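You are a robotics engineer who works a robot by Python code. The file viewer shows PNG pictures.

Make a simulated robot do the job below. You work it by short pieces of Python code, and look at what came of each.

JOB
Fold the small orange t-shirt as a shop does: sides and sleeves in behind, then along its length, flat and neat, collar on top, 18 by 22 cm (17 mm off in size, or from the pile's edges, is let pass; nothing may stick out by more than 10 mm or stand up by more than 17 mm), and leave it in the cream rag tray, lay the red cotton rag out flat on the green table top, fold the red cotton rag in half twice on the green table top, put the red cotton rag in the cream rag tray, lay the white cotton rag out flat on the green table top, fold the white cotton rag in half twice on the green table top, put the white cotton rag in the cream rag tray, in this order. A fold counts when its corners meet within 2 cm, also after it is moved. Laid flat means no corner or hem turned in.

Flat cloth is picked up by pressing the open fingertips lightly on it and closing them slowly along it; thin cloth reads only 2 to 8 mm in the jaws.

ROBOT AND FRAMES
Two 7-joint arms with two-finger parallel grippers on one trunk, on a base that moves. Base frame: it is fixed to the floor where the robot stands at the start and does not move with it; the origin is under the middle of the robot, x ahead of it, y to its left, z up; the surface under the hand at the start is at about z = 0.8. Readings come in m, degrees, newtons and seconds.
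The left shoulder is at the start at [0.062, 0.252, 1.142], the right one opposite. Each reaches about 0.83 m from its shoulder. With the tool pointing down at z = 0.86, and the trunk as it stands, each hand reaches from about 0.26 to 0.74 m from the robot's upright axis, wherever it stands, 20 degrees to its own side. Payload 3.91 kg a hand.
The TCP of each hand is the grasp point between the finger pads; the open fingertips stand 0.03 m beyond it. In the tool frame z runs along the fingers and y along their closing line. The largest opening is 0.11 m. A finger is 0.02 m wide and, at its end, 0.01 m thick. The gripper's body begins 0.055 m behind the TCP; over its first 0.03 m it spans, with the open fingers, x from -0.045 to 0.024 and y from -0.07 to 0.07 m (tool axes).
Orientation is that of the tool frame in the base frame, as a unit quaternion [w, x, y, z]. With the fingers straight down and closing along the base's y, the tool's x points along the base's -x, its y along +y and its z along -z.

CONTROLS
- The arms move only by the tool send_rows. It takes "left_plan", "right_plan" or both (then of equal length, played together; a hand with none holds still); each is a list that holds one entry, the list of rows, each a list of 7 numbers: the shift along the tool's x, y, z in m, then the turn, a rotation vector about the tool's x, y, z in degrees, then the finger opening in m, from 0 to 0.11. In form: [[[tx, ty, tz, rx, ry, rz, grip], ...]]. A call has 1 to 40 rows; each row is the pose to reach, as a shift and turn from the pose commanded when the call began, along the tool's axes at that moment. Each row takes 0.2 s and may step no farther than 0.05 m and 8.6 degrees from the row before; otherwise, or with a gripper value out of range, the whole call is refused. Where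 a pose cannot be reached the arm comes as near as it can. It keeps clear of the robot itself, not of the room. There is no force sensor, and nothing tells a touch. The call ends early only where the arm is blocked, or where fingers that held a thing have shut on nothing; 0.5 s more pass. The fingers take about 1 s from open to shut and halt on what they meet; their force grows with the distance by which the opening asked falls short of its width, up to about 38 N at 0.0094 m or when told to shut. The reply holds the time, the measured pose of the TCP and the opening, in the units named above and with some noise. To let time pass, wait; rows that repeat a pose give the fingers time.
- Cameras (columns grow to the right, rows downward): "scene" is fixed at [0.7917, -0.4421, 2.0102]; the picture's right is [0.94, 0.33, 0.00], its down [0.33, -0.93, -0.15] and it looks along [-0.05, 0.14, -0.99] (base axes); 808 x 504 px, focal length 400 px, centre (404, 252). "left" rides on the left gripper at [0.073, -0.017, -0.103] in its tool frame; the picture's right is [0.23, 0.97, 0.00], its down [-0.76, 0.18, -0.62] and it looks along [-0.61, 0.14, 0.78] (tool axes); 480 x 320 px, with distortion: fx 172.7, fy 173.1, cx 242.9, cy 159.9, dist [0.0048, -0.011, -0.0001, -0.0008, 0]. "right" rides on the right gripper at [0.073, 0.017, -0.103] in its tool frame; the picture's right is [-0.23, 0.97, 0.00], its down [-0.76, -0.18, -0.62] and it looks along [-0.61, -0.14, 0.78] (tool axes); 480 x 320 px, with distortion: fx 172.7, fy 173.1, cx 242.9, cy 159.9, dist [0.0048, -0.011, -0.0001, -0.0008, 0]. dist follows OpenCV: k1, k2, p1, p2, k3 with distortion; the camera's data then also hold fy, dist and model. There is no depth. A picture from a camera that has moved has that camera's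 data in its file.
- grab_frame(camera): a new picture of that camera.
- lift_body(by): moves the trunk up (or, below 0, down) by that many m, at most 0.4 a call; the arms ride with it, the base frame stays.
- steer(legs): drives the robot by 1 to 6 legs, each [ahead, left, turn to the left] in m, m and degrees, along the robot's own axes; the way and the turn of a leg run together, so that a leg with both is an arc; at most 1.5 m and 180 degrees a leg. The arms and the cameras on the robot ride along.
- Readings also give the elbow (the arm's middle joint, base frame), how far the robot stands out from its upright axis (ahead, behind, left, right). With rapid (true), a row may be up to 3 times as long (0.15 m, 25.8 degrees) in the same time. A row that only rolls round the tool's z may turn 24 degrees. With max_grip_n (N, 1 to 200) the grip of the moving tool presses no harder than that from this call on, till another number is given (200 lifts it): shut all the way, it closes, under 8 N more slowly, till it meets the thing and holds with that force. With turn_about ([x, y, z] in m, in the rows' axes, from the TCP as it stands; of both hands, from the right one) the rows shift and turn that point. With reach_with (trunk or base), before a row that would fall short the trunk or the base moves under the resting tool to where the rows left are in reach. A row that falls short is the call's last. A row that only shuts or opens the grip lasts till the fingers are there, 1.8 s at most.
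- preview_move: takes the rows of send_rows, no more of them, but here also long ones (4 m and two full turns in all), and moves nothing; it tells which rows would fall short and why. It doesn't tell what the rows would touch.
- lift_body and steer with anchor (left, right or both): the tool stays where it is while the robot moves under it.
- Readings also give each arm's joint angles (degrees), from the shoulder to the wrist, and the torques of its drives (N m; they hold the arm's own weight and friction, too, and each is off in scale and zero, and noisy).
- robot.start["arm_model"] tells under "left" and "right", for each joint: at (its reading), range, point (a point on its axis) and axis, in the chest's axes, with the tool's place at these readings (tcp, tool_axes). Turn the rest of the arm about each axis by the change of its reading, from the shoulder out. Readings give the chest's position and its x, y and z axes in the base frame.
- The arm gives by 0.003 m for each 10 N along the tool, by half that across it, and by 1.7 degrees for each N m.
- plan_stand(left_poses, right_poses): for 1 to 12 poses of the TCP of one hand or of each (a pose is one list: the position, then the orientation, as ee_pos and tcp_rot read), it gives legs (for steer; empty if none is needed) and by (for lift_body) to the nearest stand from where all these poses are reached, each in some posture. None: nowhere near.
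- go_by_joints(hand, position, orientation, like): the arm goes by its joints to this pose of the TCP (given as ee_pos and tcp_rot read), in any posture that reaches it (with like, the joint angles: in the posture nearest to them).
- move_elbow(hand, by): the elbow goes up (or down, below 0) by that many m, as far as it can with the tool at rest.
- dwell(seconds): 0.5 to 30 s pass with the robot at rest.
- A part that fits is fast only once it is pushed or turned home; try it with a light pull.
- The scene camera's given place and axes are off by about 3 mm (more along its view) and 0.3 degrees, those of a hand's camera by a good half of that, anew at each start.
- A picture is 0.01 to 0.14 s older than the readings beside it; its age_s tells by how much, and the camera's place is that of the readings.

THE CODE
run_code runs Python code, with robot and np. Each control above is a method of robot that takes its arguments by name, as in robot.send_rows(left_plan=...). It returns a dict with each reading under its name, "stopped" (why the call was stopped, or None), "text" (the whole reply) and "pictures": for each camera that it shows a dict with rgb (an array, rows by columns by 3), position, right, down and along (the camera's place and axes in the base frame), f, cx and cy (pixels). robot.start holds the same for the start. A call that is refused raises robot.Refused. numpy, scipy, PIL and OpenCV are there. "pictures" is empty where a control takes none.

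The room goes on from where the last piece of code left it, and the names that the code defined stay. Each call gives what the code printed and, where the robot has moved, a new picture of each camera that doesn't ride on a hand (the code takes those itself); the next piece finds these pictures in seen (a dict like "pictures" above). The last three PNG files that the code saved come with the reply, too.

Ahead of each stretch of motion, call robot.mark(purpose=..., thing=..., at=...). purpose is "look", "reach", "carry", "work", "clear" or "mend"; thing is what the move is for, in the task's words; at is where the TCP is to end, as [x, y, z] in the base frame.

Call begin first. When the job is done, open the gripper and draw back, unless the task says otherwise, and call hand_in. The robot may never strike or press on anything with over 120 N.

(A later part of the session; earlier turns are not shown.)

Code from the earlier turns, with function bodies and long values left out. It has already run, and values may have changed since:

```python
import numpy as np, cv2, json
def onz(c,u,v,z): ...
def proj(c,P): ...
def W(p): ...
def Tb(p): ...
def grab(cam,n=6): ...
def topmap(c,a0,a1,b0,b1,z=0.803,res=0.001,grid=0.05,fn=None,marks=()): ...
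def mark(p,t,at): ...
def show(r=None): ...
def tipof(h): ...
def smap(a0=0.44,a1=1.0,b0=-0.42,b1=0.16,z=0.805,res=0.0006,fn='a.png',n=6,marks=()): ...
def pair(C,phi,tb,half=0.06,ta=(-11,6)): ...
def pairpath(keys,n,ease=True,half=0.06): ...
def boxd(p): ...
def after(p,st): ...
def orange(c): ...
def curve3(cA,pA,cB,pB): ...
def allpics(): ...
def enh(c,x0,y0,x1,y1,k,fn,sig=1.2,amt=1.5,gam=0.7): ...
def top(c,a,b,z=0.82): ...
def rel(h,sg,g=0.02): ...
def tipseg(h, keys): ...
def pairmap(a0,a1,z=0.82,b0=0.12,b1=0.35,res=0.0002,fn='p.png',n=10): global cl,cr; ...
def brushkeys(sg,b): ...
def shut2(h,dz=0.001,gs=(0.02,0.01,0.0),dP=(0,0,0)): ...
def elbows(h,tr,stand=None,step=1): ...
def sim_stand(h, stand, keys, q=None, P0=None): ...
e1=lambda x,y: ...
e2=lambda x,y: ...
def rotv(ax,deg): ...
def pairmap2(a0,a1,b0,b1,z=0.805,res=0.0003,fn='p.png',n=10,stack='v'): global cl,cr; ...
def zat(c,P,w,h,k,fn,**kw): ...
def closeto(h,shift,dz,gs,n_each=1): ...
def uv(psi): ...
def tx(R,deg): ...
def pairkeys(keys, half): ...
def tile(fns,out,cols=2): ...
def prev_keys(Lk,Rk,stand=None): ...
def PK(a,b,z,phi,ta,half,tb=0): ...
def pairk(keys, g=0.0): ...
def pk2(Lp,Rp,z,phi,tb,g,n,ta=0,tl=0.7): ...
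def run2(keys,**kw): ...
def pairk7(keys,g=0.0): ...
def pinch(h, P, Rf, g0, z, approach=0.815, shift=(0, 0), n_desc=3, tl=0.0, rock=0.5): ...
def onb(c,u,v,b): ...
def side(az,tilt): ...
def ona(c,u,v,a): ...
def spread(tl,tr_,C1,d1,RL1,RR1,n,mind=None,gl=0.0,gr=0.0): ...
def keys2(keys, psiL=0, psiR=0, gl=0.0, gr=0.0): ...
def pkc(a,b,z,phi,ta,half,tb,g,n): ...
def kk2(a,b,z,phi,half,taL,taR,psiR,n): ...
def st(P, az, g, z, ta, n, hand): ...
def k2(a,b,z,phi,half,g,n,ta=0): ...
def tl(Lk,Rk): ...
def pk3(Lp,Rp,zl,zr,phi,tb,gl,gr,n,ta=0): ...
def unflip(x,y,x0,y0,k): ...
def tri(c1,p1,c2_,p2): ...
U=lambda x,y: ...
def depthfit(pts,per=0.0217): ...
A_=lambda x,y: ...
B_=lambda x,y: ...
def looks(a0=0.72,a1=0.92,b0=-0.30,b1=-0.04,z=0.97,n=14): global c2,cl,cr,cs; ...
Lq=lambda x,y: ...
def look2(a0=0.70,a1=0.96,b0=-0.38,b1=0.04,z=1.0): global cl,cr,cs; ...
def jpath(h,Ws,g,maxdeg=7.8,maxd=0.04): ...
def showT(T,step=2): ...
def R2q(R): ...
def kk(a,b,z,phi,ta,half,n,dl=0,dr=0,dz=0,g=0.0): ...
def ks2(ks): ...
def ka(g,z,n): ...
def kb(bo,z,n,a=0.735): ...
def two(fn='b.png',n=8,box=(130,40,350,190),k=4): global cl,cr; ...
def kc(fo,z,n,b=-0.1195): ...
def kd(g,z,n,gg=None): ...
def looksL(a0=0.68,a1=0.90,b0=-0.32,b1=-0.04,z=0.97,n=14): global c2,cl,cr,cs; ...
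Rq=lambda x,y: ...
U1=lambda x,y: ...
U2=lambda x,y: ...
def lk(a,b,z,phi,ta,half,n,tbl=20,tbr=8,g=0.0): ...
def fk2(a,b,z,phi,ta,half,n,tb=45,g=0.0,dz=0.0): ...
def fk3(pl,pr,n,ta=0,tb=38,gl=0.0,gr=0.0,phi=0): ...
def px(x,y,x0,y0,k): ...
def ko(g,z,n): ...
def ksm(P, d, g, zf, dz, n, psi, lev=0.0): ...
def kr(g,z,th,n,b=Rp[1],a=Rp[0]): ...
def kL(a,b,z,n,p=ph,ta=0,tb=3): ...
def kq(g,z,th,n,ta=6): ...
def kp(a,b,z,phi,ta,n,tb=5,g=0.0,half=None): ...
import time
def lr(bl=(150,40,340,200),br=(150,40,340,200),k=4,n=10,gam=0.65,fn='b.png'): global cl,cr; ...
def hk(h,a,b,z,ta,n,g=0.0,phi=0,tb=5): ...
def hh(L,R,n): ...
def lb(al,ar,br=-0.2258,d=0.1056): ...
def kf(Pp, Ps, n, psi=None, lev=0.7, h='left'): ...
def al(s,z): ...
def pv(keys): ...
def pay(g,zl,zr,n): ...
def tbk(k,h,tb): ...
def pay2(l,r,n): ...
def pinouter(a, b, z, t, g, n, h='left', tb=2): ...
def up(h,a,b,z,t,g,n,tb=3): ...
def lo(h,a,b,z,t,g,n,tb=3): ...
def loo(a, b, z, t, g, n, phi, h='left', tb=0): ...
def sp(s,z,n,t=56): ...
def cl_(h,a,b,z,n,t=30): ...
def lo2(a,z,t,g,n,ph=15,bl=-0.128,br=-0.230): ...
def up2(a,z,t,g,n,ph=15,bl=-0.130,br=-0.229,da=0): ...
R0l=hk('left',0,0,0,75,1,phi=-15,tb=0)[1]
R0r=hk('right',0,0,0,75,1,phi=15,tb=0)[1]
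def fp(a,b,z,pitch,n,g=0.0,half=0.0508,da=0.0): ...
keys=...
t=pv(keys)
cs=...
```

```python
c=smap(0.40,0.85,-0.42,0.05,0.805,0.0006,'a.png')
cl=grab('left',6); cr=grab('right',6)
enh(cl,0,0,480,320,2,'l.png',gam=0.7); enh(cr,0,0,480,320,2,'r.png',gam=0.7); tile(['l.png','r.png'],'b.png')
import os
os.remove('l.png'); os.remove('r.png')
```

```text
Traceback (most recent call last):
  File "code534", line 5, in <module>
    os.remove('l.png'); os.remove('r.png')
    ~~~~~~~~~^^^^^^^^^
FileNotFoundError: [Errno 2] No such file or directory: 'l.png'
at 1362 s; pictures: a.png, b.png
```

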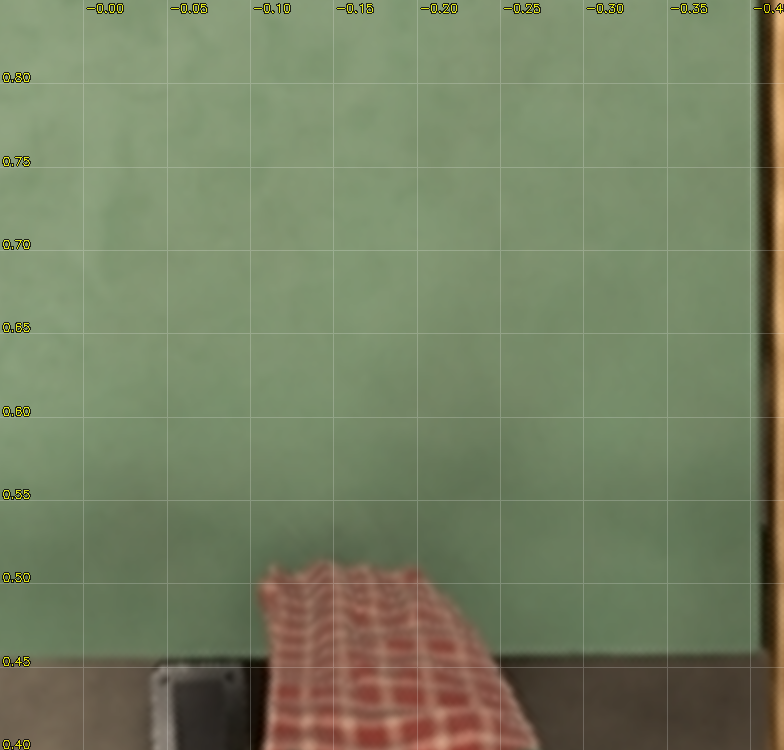

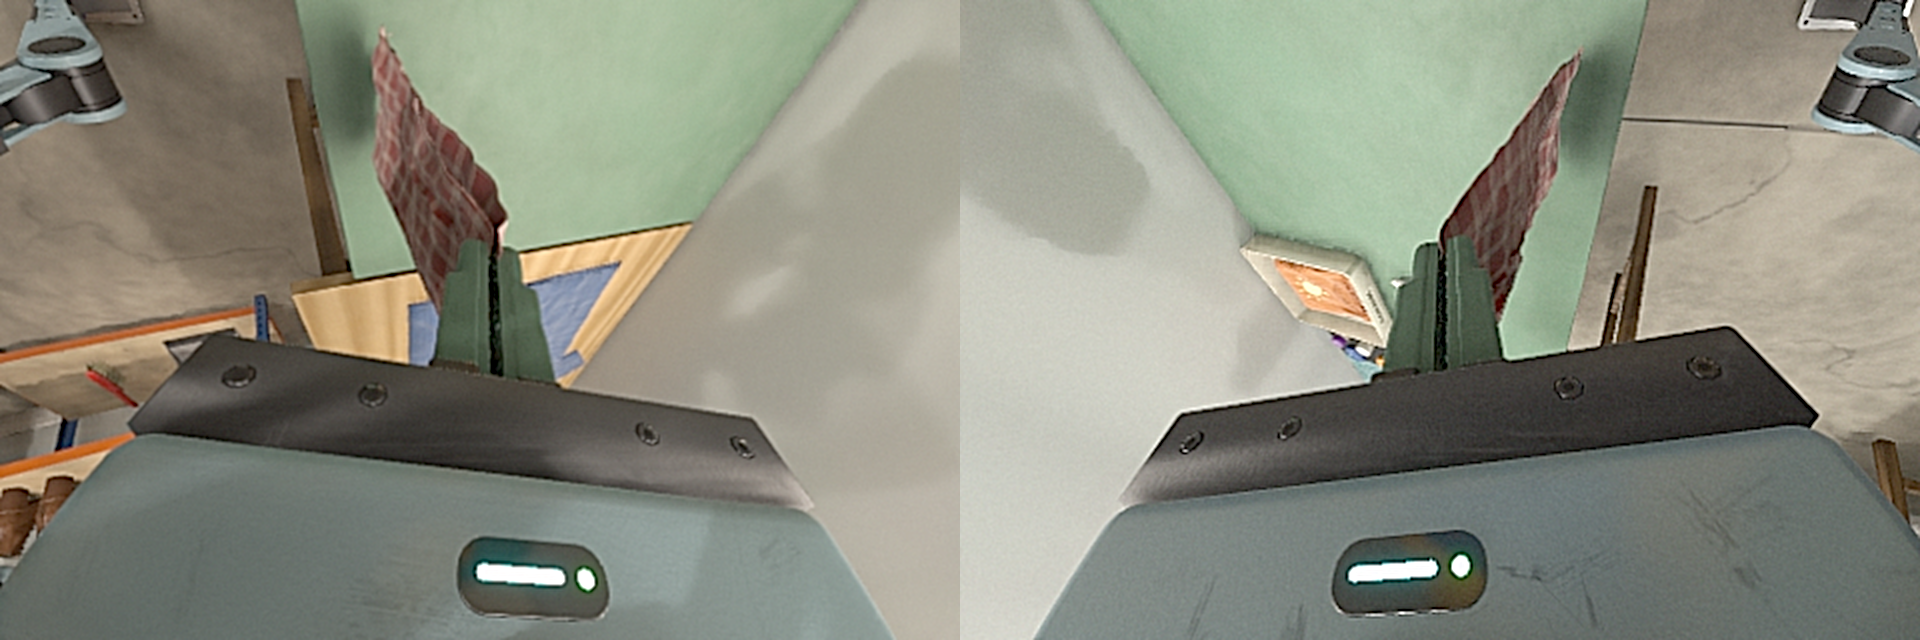

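```python
c=grab('scene',10)
topmap(c,0.40,0.58,-0.30,-0.06,z=0.83,res=0.0003,fn='a.png')
lr((160,0,290,150),(200,0,330,150),6,10)
```

```text
cams [ 0.4476 -0.024   1.1739] [ 0.4478 -0.3347  1.1721]
at 1362 s; pictures: a.png, b.png
```

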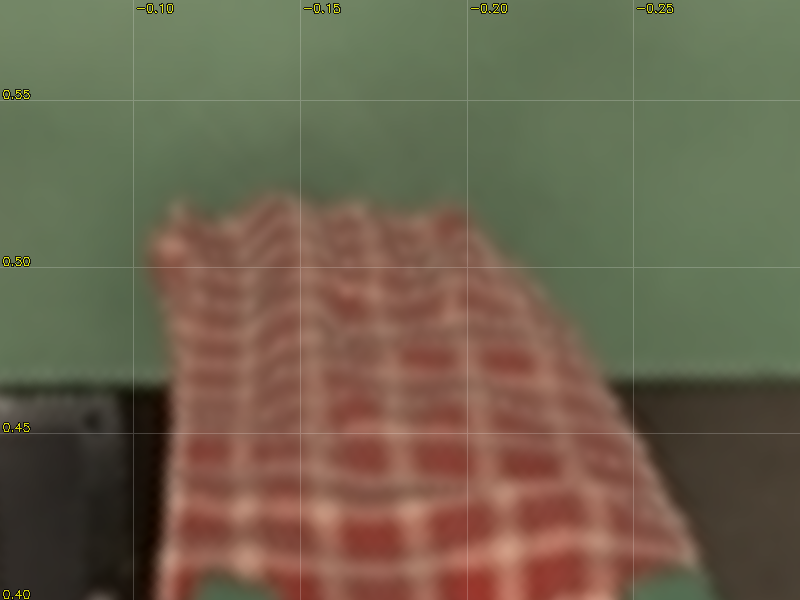

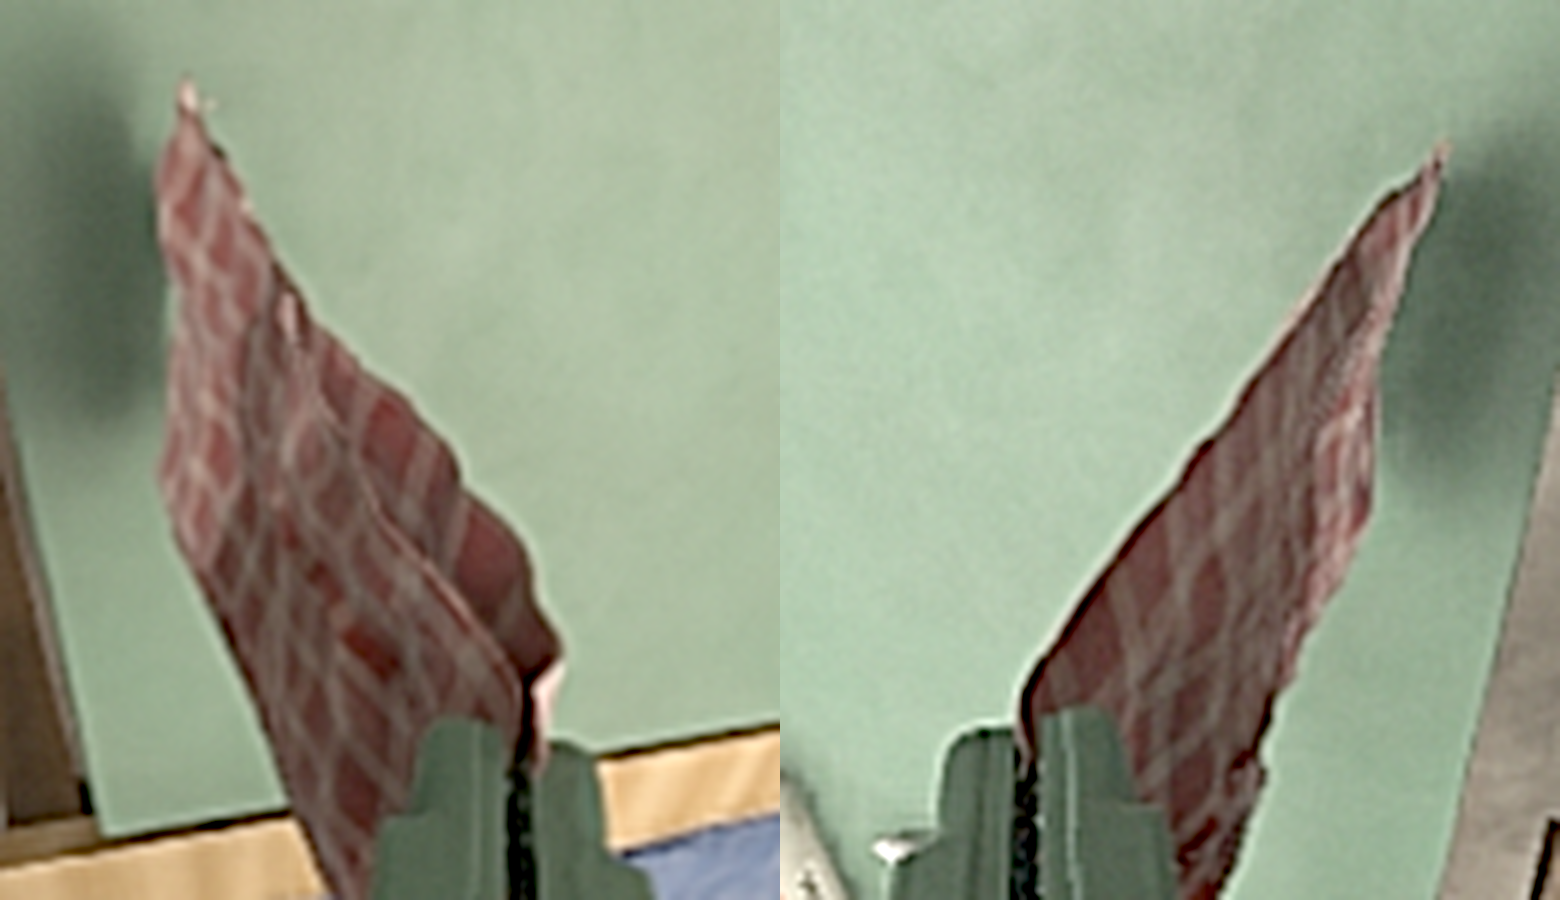

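```python
print('hem corner',tri(cl,(191.2,13.3),cr,(298.3,86.7)))
print('crease corner',tri(cl,(186.7,78.3),cr,(310,25)), tri(cl,(193,92),cr,(310,25)))
for P in [(0.52,-0.112,0.83),(0.52,-0.205,0.83),(0.52,-0.235,0.83)]:
    print(P,proj(cl,W(np.array(P))),proj(cr,W(np.array(P))))
```

```text
hem corner (array([ 0.5124, -0.116 ,  0.8203]), np.float64(0.0131))
crease corner (array([ 0.4999, -0.225 ,  0.8169]), np.float64(0.003)) (array([ 0.4996, -0.2351,  0.8508]), np.float64(0.012))
(0.52, -0.112, 0.83) [192.9967  12.1724] [290.3229  90.781 ]
(0.52, -0.205, 0.83) [196.6161  71.3908] [293.8482  42.0904]
(0.52, -0.235, 0.83) [197.5072  85.5363] [295.3123  21.0405]
at 1362 s; pictures: none, as the robot has not moved
```

```python
B=-0.179
keys=[fp(0.495,B,1.068,24,3),fp(0.515,B,1.054,22,3),fp(0.555,B,1.042,20,4),fp(0.595,B,1.024,18,4),fp(0.63,B,0.994,18,4),fp(0.65,B,0.959,18,4),fp(0.653,B,0.932,20,3)]
print(pv(keys)[:400])
L,R=ks2(keys)
```

```text
every row is in reach
at 1362 s; pictures: scene
```

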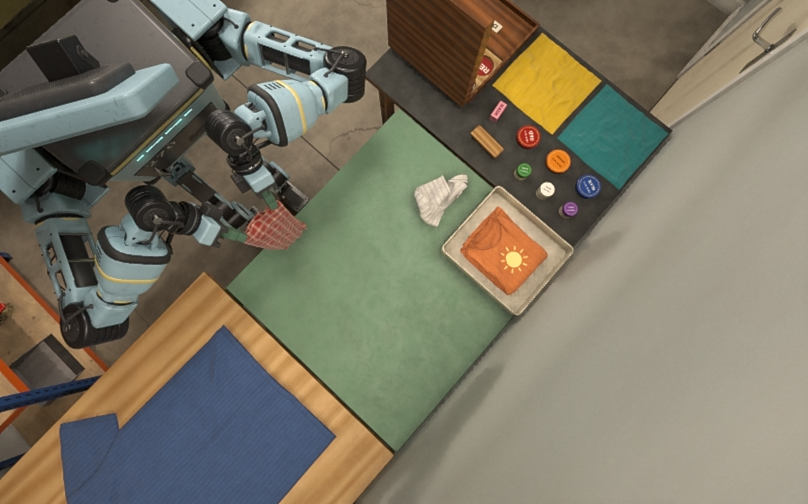

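```python
mark('work','red cotton rag',(0.555,-0.179,0.83))
run2(keys); show()
import time; time.sleep(1.0)
c=grab('scene',6); topmap(c,0.44,0.72,-0.32,-0.04,z=0.805,res=0.0004,fn='a.png')
pairmap2(0.48,0.68,-0.28,-0.08,0.805,0.0003,stack='h')
```

```text
left t 1367.5 tip [ 0.6519 -0.1278  0.9316] err mm [-1.   0.4 -0.4] deg [ 0.   0.2 -0.1] open 0.0022 q [101  25 -72  94  66 -81 -31] tq [20.26, 0.7, 8.06, 2.29]
right t 1367.5 tip [ 0.6532 -0.2298  0.9325] err mm [ 0.1 -0.   0.4] deg [ 0.1 -0.2 -0.1] open 0.0019 q [100  26 -71  95  65 -81 -32] tq [15.24, -0.18, 7.94, 1.23]
t 1367.5 stopped None base [ 0.066 -0.173 -0.3  ] chest [ 0.11  -0.173  1.156]
  left [ 0.6426 -0.1203  0.9591] z [ 0.31 -0.25 -0.92] x [ 0.15  0.97 -0.21] open 0.0022 q [100.8, 24.8, -71.9, 94.2, 66.5, -81.4, -30.8] elb [0.43 0.19 1.08]
  right [ 0.6434 -0.2373  0.9598] z [ 0.33  0.25 -0.91] x [ 0.15 -0.97 -0.21] open 0.0019 q [99.9, 25.8, -70.9, 95.2, 65.3, -81.3, -31.6] elb [ 0.43 -0.55  1.07]
cams [ 0.6052 -0.0239  1.0329] [ 0.6054 -0.3341  1.0322]
at 1368 s; pictures: scene, a.png, p.png
```

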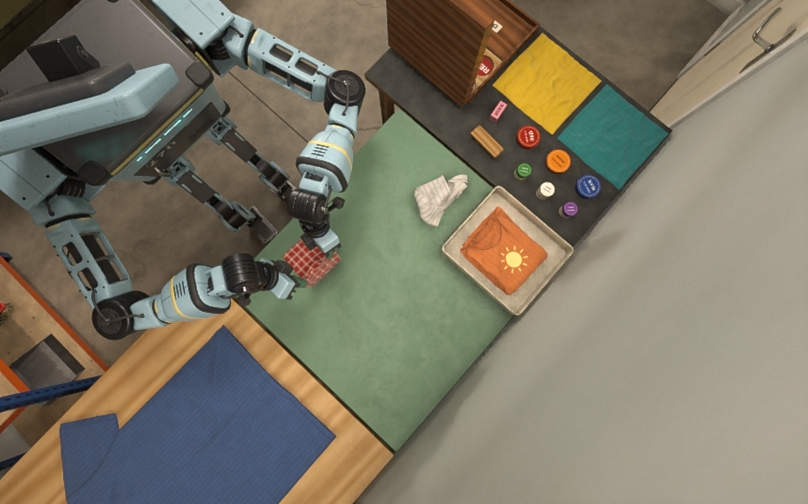

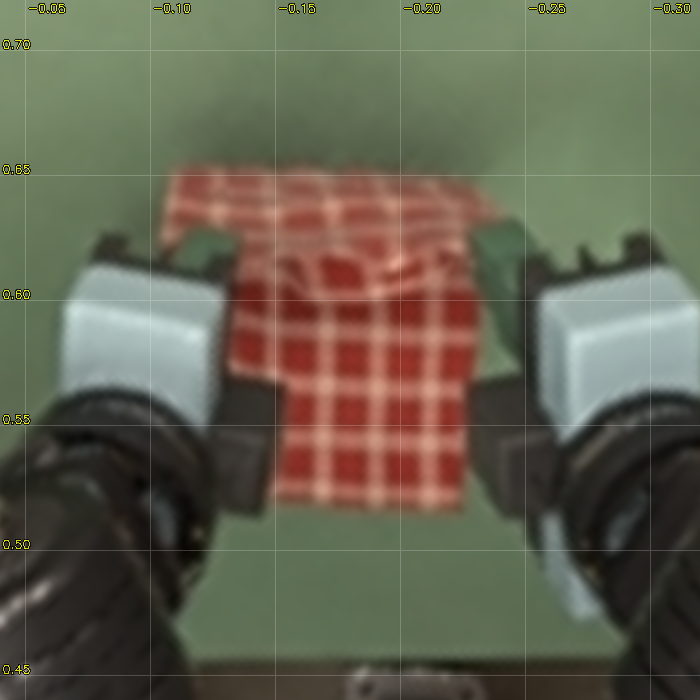

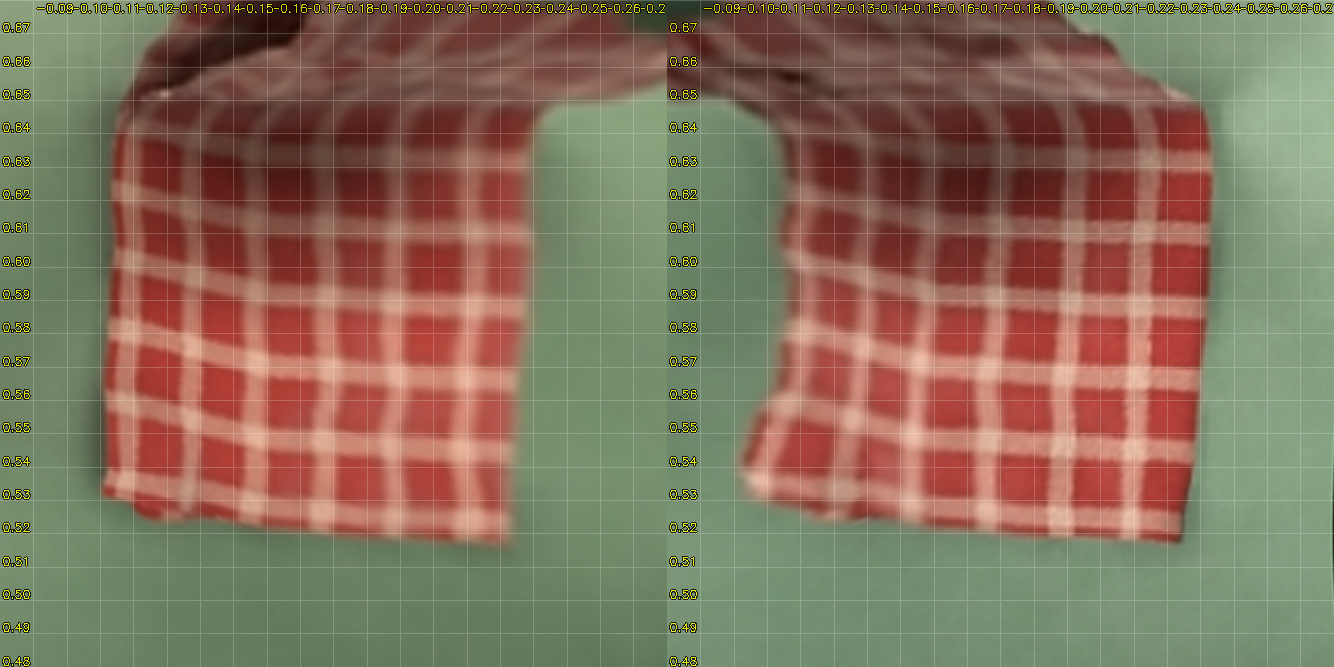

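```python
for c_ in (cl,cr):
    print(proj(c_,W(np.array([[0.525,-0.115,0.805],[0.517,-0.234,0.805],[0.64,-0.115,0.805]]))))
def around(c,P,w=40,h=30):
    u,v=proj(c,W(np.array(P,float))); 
    x0=int(np.clip(u-w,0,480-2*w)); y0=int(np.clip(v-h,0,320-2*h))
    return (x0,y0,x0+2*w,y0+2*h)
bl=around(cl,(0.535,-0.125,0.805)); br=around(cr,(0.535,-0.125,0.805)); print(bl,br)
lr(bl,br,10,14)
```

```text
[[ 91.5584  44.6823]
 [126.4691 130.7416]
 [206.2207  48.7742]]
[[355.4706 135.5491]
 [404.8521  54.6883]
 [281.6096 128.4603]]
(67, 25, 147, 85) (310, 100, 390, 160)
cams [ 0.6052 -0.0239  1.0329] [ 0.6054 -0.3341  1.0322]
at 1368 s; pictures: b.png
```

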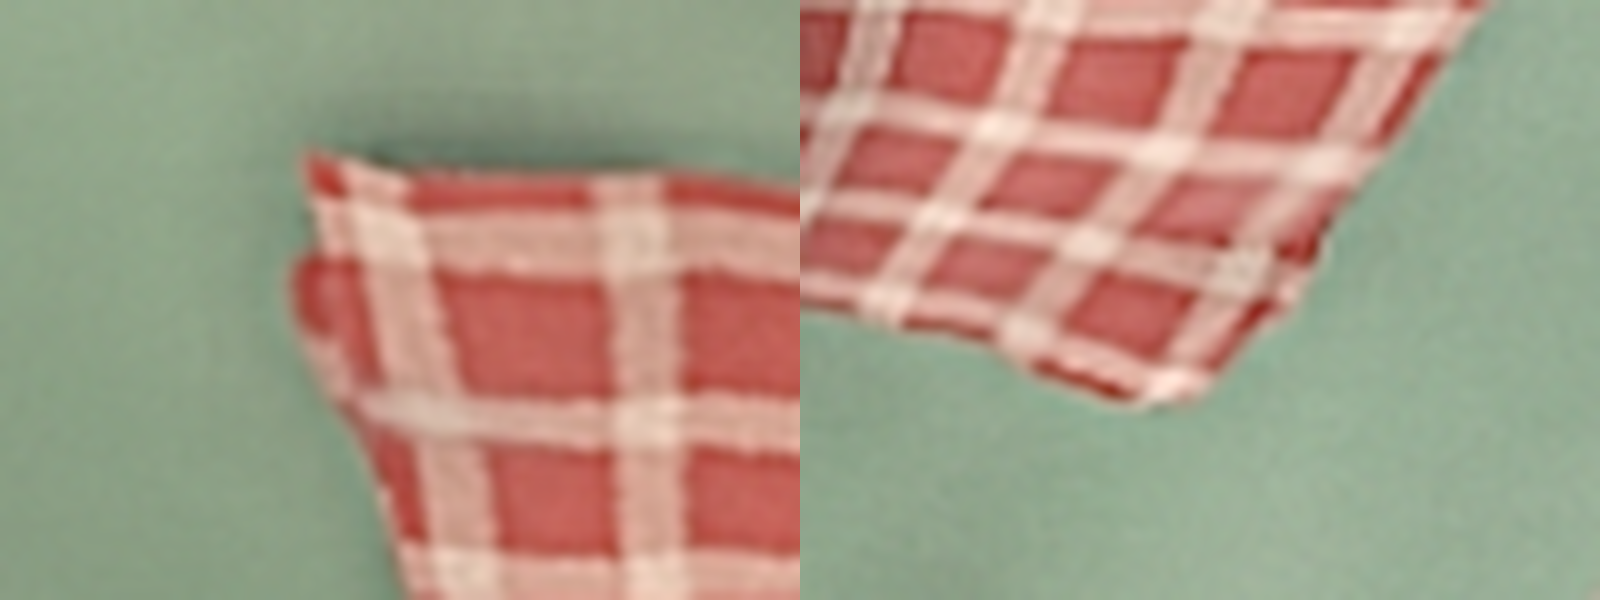

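```python
print('top corner',tri(cl,(97.8,40.2),cr,(350.5,139.5)))
print('lower',Tb(onz(cl,96.2,52,0.804)),Tb(onz(cl,96.2,52,0.808)))
lr((170,60,310,170),(170,60,310,170),6,12)
```

```text
top corner (array([ 0.5319, -0.1095,  0.8088]), np.float64(0.003))
lower [ 0.5258 -0.1224  0.804 ] [ 0.5272 -0.1207  0.808 ]
cams [ 0.6052 -0.0239  1.0329] [ 0.6054 -0.3341  1.0322]
at 1368 s; pictures: b.png
```

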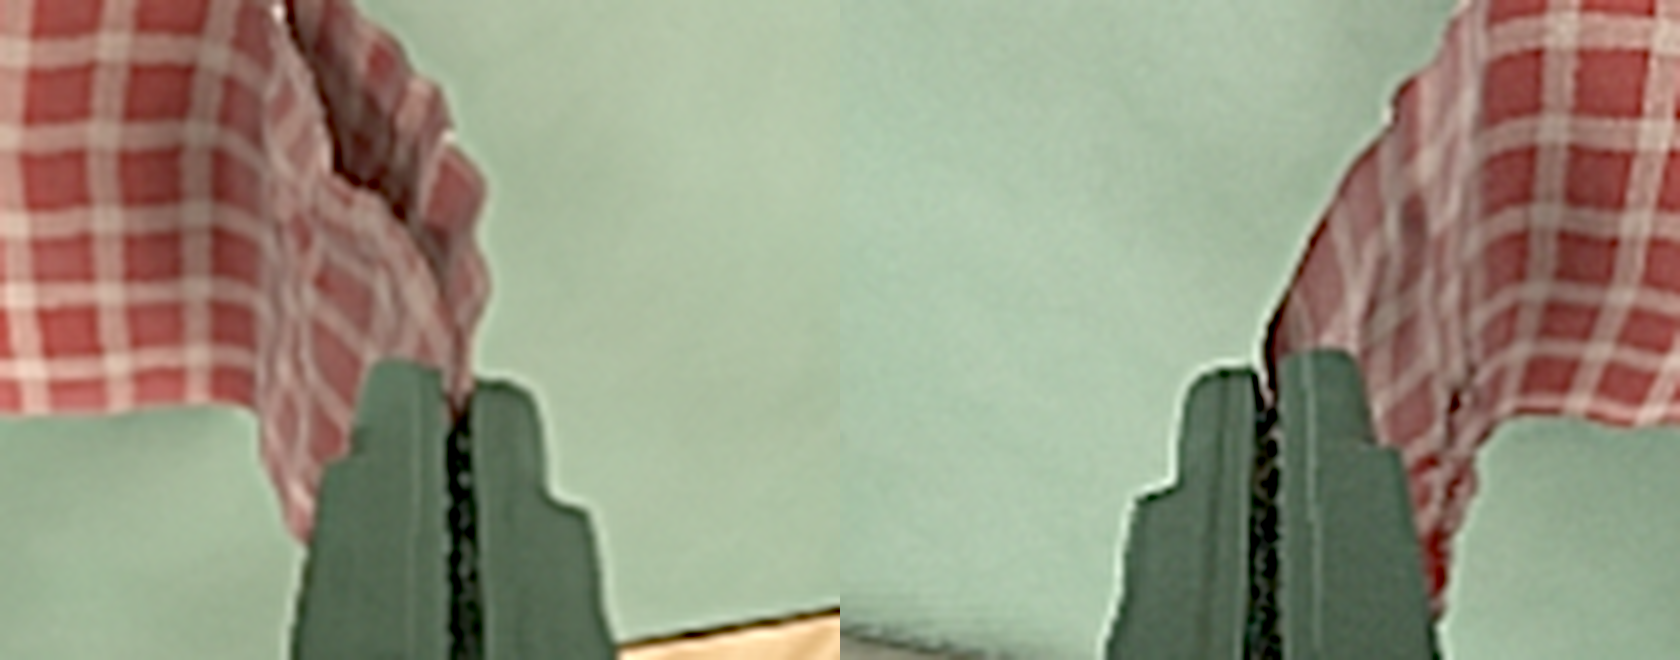

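```python
def fq(a,b,z,pitch,n,yaw=0,g=0.0,half=0.0508,gl=None,gr=None,dal=0,dar=0):
    Z=rotv(np.array([0,0,1.]),yaw); T=Z@rotv(np.array([0,-1.,0]),pitch-75)
    c=np.array([a,b,z]); e=Z@np.array([0,half,0]); f=Z@np.array([1.,0,0])
    return ((c+e+f*dal,T@R0l,g if gl is None else gl,n),(c-e+f*dar,T@R0r,g if gr is None else gr,n))
keys=[fq(0.646,-0.179,0.921,24,2,-1),fq(0.622,-0.179,0.913,30,3,-3),fq(0.59,-0.178,0.896,36,3,-5,dal=0.002,dar=-0.002),fq(0.564,-0.177,0.870,42,3,-5,dal=0.003,dar=-0.003),fq(0.553,-0.177,0.853,45,2,-5,dal=0.003,dar=-0.003)]
print(pv(keys)[:300])
for k in keys[-1]: print(k[0])
run2(keys); show()
time.sleep(1.0)
c=grab('scene',6); topmap(c,0.44,0.72,-0.32,-0.04,z=0.805,res=0.0004,fn='a.png')
pairmap2(0.48,0.68,-0.28,-0.08,0.805,0.0003,stack='h')
enh(cl,120,0,400,200,3,'l.png',gam=0.7); enh(cr,80,0,360,200,3,'r.png',gam=0.7); tile(['l.png','r.png'],'b.png')
```

```text
every row is in reach
[ 0.5604 -0.1267  0.853 ]
[ 0.5456 -0.2273  0.853 ]
left t 1370.7 tip [ 0.5593 -0.1265  0.8532] err mm [-1.   0.   0.3] deg [ 0.3  0.3 -0.1] open 0.0022 q [ 84  35 -83 125  21 -74 -14] tq [15.05, 1.62, 7.06, 3.95]
right t 1370.7 tip [ 0.5454 -0.2276  0.8528] err mm [-0.2 -0.3 -0.2] deg [ 0.3 -0.1 -0.1] open 0.0019 q [ 84  32 -87 127  15 -84  -1] tq [11.11, 0.77, 6.9, 2.04]
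t 1370.7 stopped None base [ 0.066 -0.173 -0.3  ] chest [ 0.11  -0.174  1.156]
  left [ 0.5401 -0.1174  0.8743] z [ 0.64 -0.3  -0.7 ] x [ 0.31  0.94 -0.13] open 0.0022 q [83.7, 35.4, -83.1, 125.0, 21.1, -73.8, -13.7] elb [0.38 0.25 1.  ]
  right [ 0.5244 -0.2334  0.8735] z [ 0.7   0.19 -0.69] x [ 0.14 -0.98 -0.13] open 0.0019 q [84.5, 32.1, -87.1, 127.2, 15.1, -84.2, -1.4] elb [ 0.38 -0.58  0.99]
cams [ 0.4838 -0.0156  0.9261] [ 0.4511 -0.3243  0.9223]
at 1371 s; pictures: scene, a.png, p.png, b.png
```

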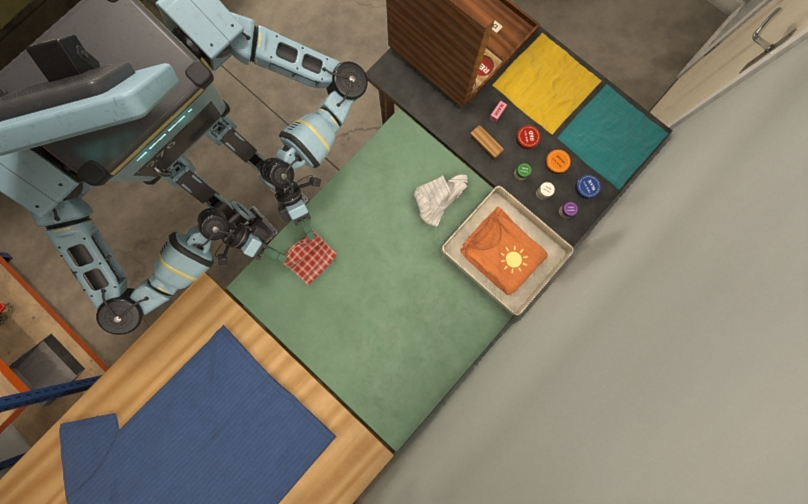

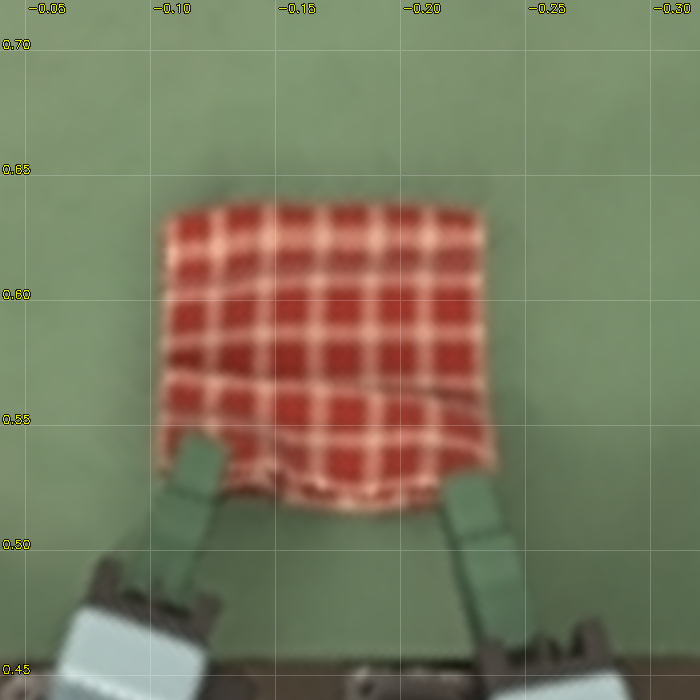

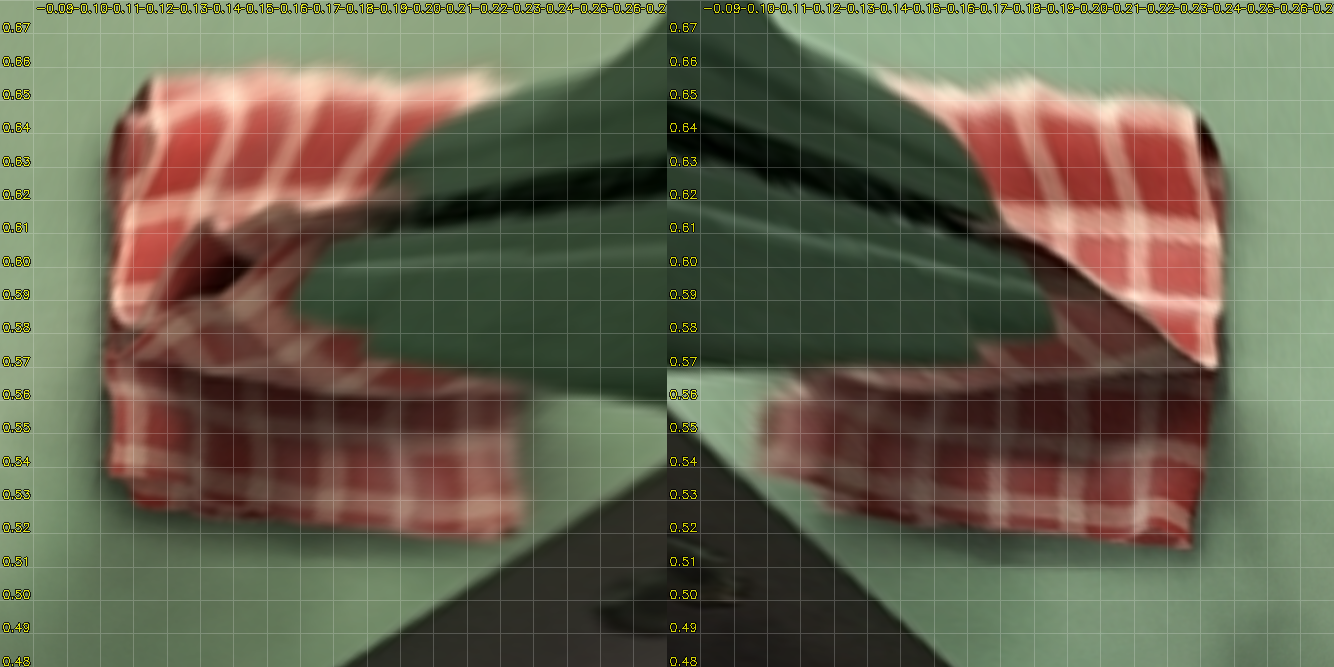

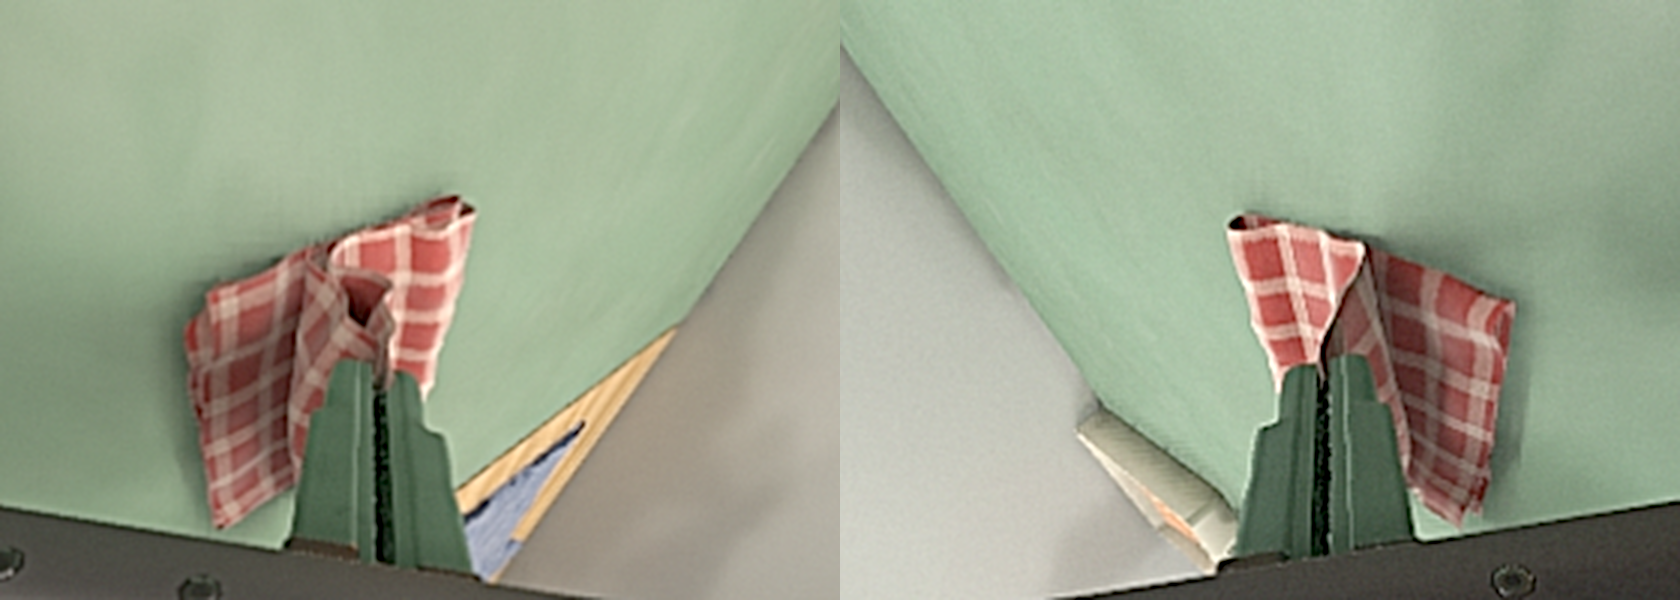

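```python
def fr(al,zl,ar,zr,pitch,n,yaw=-5,bl=-0.1267,br=-0.2273,gl=0.0,gr=0.0):
    Z=rotv(np.array([0,0,1.]),yaw); T=Z@rotv(np.array([0,-1.,0]),pitch-75)
    return ((np.array([al,bl,zl]),T@R0l,gl,n),(np.array([ar,br,zr]),T@R0r,gr,n))
keys=[fr(0.580,0.876,0.566,0.878,40,2),fr(0.606,0.899,0.594,0.902,35,2),fr(0.636,0.914,0.624,0.919,30,2,br=-0.229),fr(0.658,0.916,0.646,0.922,27,2,br=-0.230),fr(0.658,0.914,0.646,0.920,27,1,br=-0.230),
      fr(0.632,0.911,0.617,0.914,30,3,br=-0.229),fr(0.608,0.892,0.589,0.896,35,3,br=-0.228),fr(0.585,0.868,0.564,0.871,41,3),fr(0.567,0.847,0.546,0.849,45,2)]
print(pv(keys)[:300])
mark('work','red cotton rag',(0.555,-0.177,0.85))
run2(keys); show()
time.sleep(1.0)
c=grab('scene',6); topmap(c,0.44,0.72,-0.32,-0.04,z=0.805,res=0.0004,fn='a.png')
pairmap2(0.48,0.68,-0.28,-0.08,0.805,0.0003,stack='h')
enh(cl,120,0,400,200,3,'l.png',gam=0.7); enh(cr,80,0,360,200,3,'r.png',gam=0.7); tile(['l.png','r.png'],'b.png')
```

```text
every row is in reach
left t 1375.3 tip [ 0.5661 -0.1265  0.8471] err mm [-1.   0.2  0.1] deg [ 0.1 -0.   0.1] open 0.0022 q [ 84  35 -84 123  20 -72 -13] tq [15.67, 1.69, 7.15, 3.77]
right t 1375.3 tip [ 0.5461 -0.2269  0.849 ] err mm [ 0.1  0.3 -0. ] deg [0.  0.1 0.1] open 0.0019 q [ 84  32 -87 127  15 -84  -2] tq [11.24, 1.15, 6.67, 2.51]
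t 1375.3 stopped None base [ 0.066 -0.173 -0.3  ] chest [ 0.11  -0.173  1.156]
  left [ 0.5467 -0.1173  0.8681] z [ 0.65 -0.3  -0.7 ] x [ 0.31  0.94 -0.13] open 0.0022 q [83.9, 35.3, -84.0, 123.4, 20.4, -72.2, -13.3] elb [0.38 0.25 1.  ]
  right [ 0.5252 -0.2327  0.8697] z [ 0.7   0.19 -0.69] x [ 0.14 -0.98 -0.13] open 0.0019 q [84.0, 32.0, -87.0, 126.7, 14.8, -83.9, -1.9] elb [ 0.38 -0.58  0.99]
cams [ 0.4896 -0.0156  0.9189] [ 0.4524 -0.3235  0.919 ]
at 1375 s; pictures: scene, a.png, p.png, b.png
```

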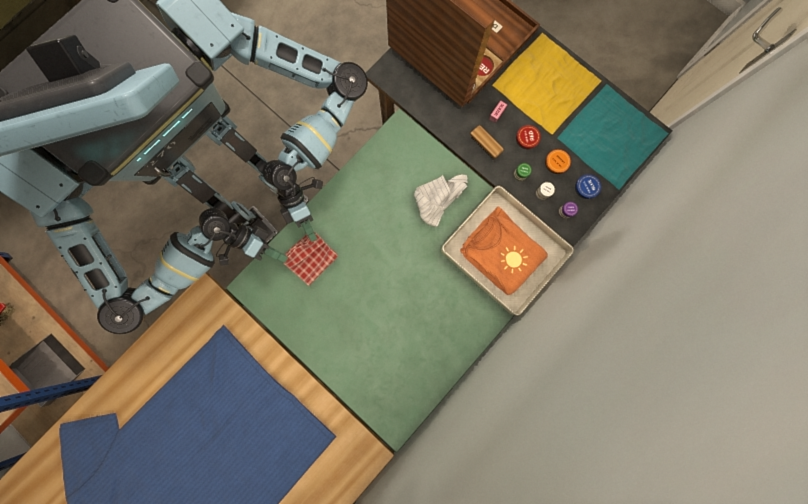

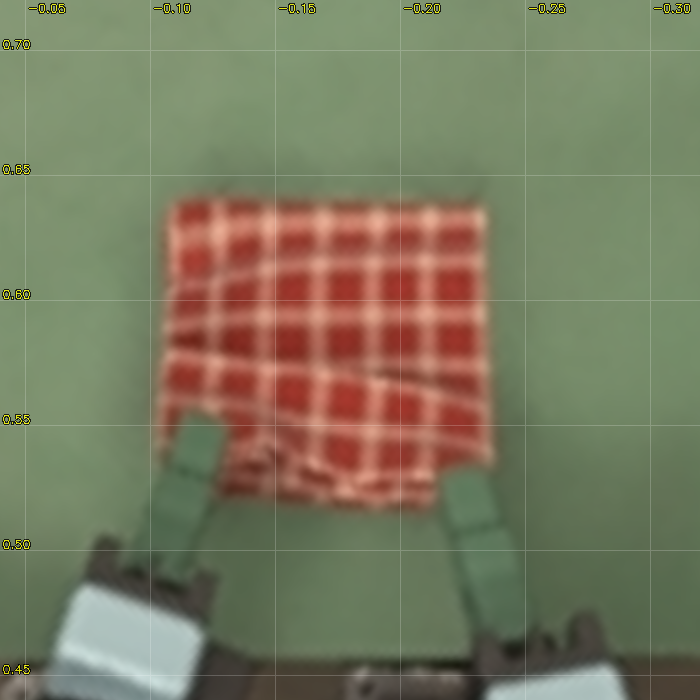

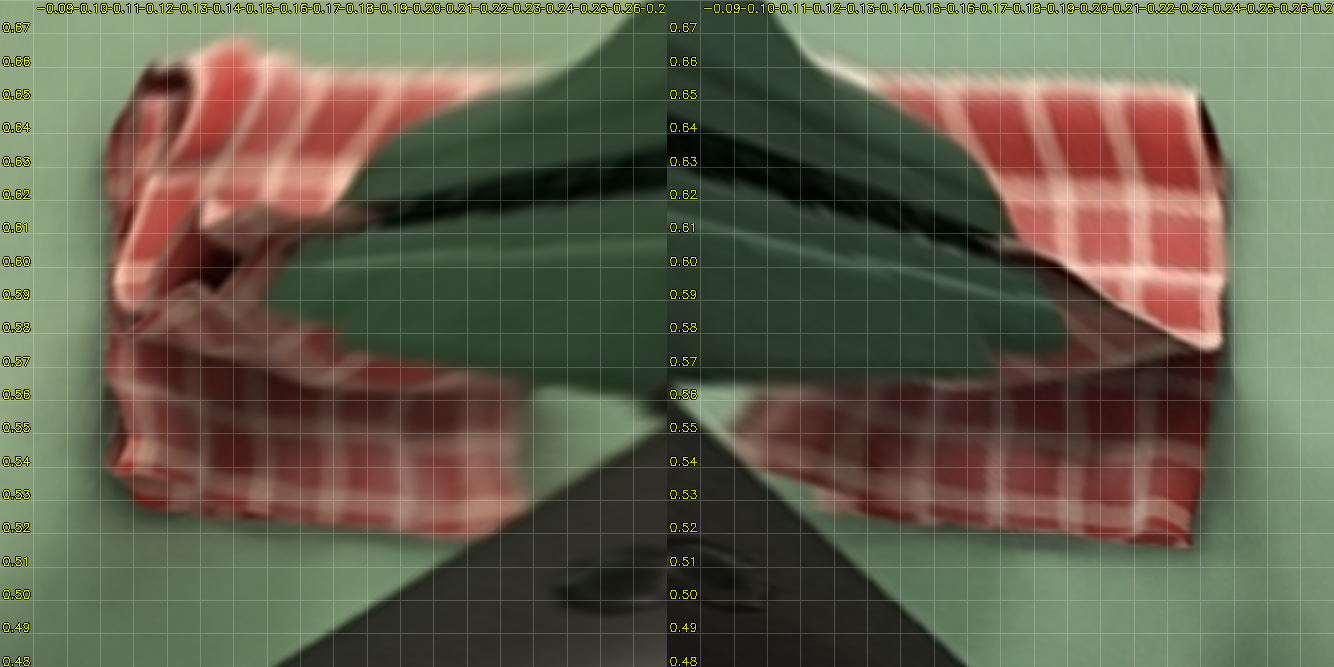

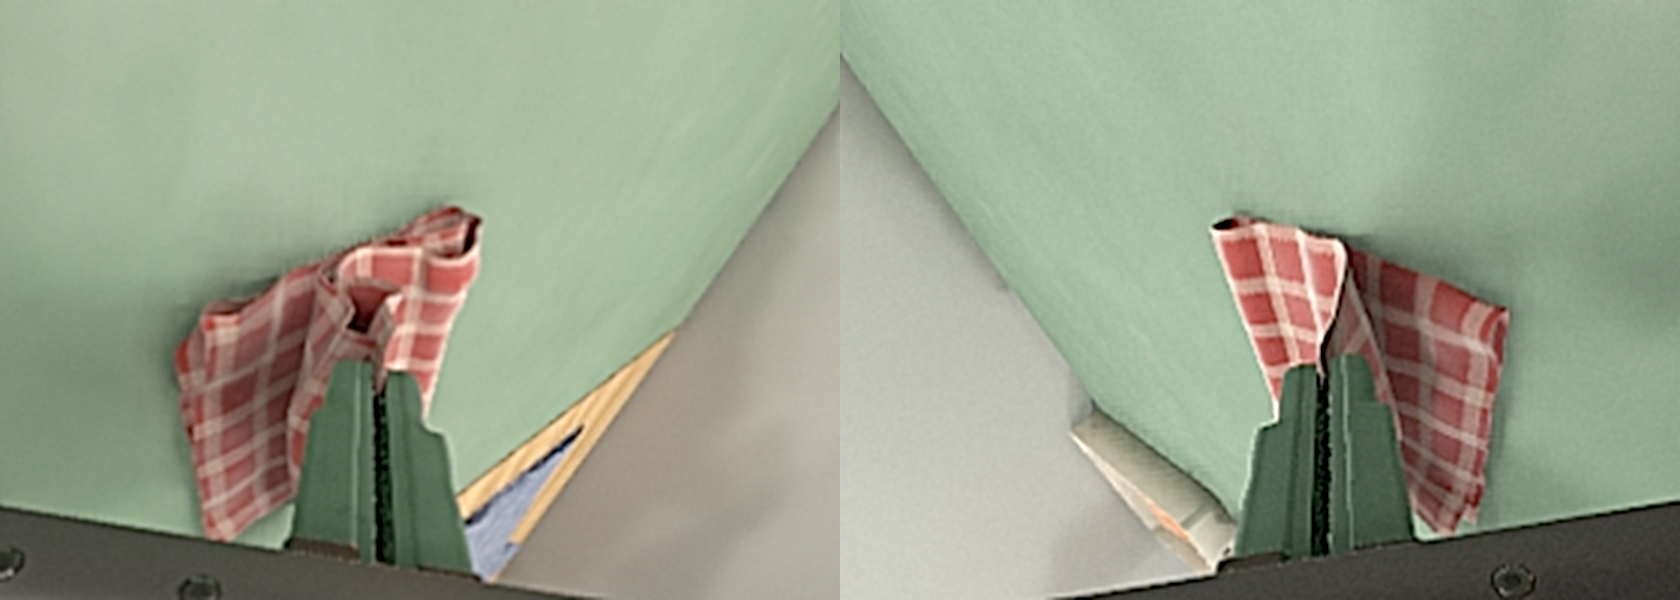

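```python
cl=grab('left',16)
enh(cl,170,55,300,185,8,'b.png',gam=0.6)
```

```text
at 1375 s; pictures: b.png
```

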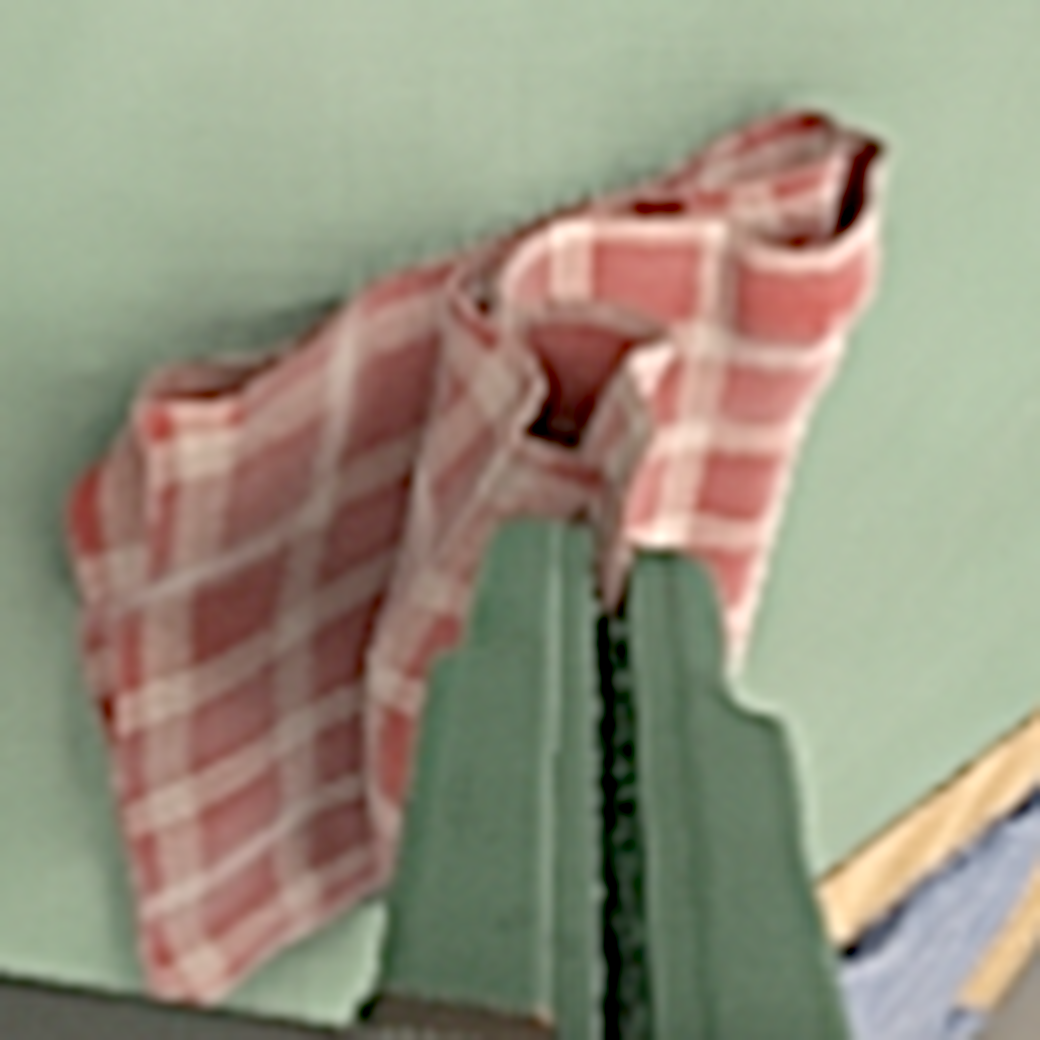

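```python
keys=[fr(0.584,0.869,0.567,0.873,40,2),fr(0.611,0.892,0.597,0.898,35,2),fr(0.641,0.906,0.629,0.913,30,2,br=-0.229),fr(0.667,0.908,0.656,0.915,27,2,br=-0.230),fr(0.668,0.905,0.657,0.912,27,1,br=-0.230),
      fr(0.644,0.904,0.627,0.910,30,3,br=-0.229),fr(0.619,0.886,0.598,0.892,35,3,br=-0.228),fr(0.596,0.863,0.573,0.868,41,3),fr(0.576,0.842,0.552,0.845,45,2)]
print(pv(keys)[:300])
mark('work','red cotton rag',(0.564,-0.177,0.845))
run2(keys); show()
time.sleep(1.0)
c=grab('scene',6); topmap(c,0.44,0.72,-0.32,-0.04,z=0.805,res=0.0004,fn='a.png')
pairmap2(0.48,0.68,-0.28,-0.08,0.805,0.0003,stack='h')
enh(cl,160,50,300,190,6,'l.png',gam=0.65); enh(cr,180,50,320,190,6,'r.png',gam=0.65); tile(['l.png','r.png'],'b.png')
```

```text
every row is in reach
left t 1379.7 tip [ 0.5749 -0.1258  0.8426] err mm [-1.1  1.   0.5] deg [ 0.  -0.2 -0.3] open 0.0022 q [ 84  35 -84 121  21 -70 -14] tq [15.67, 1.83, 7.08, 4.0]
right t 1379.7 tip [ 0.5517 -0.2274  0.845 ] err mm [-0.3 -0.2 -0. ] deg [ 0.2 -0.1 -0.1] open 0.0019 q [ 84  32 -87 125  15 -83  -2] tq [11.28, 0.74, 6.65, 1.99]
t 1379.7 stopped None base [ 0.066 -0.173 -0.3  ] chest [ 0.11  -0.173  1.157]
  left [ 0.5555 -0.1165  0.8635] z [ 0.65 -0.31 -0.7 ] x [ 0.31  0.94 -0.13] open 0.0022 q [83.6, 35.3, -83.8, 121.3, 20.6, -70.0, -14.5] elb [0.38 0.25 1.  ]
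  right [ 0.5307 -0.2332  0.8657] z [ 0.7   0.19 -0.69] x [ 0.14 -0.98 -0.13] open 0.0019 q [84.0, 32.0, -87.3, 125.4, 14.6, -82.6, -1.8] elb [ 0.38 -0.58  0.99]
cams [ 0.4997 -0.0145  0.9141] [ 0.4579 -0.3239  0.9151]
at 1380 s; pictures: scene, a.png, p.png, b.png
```

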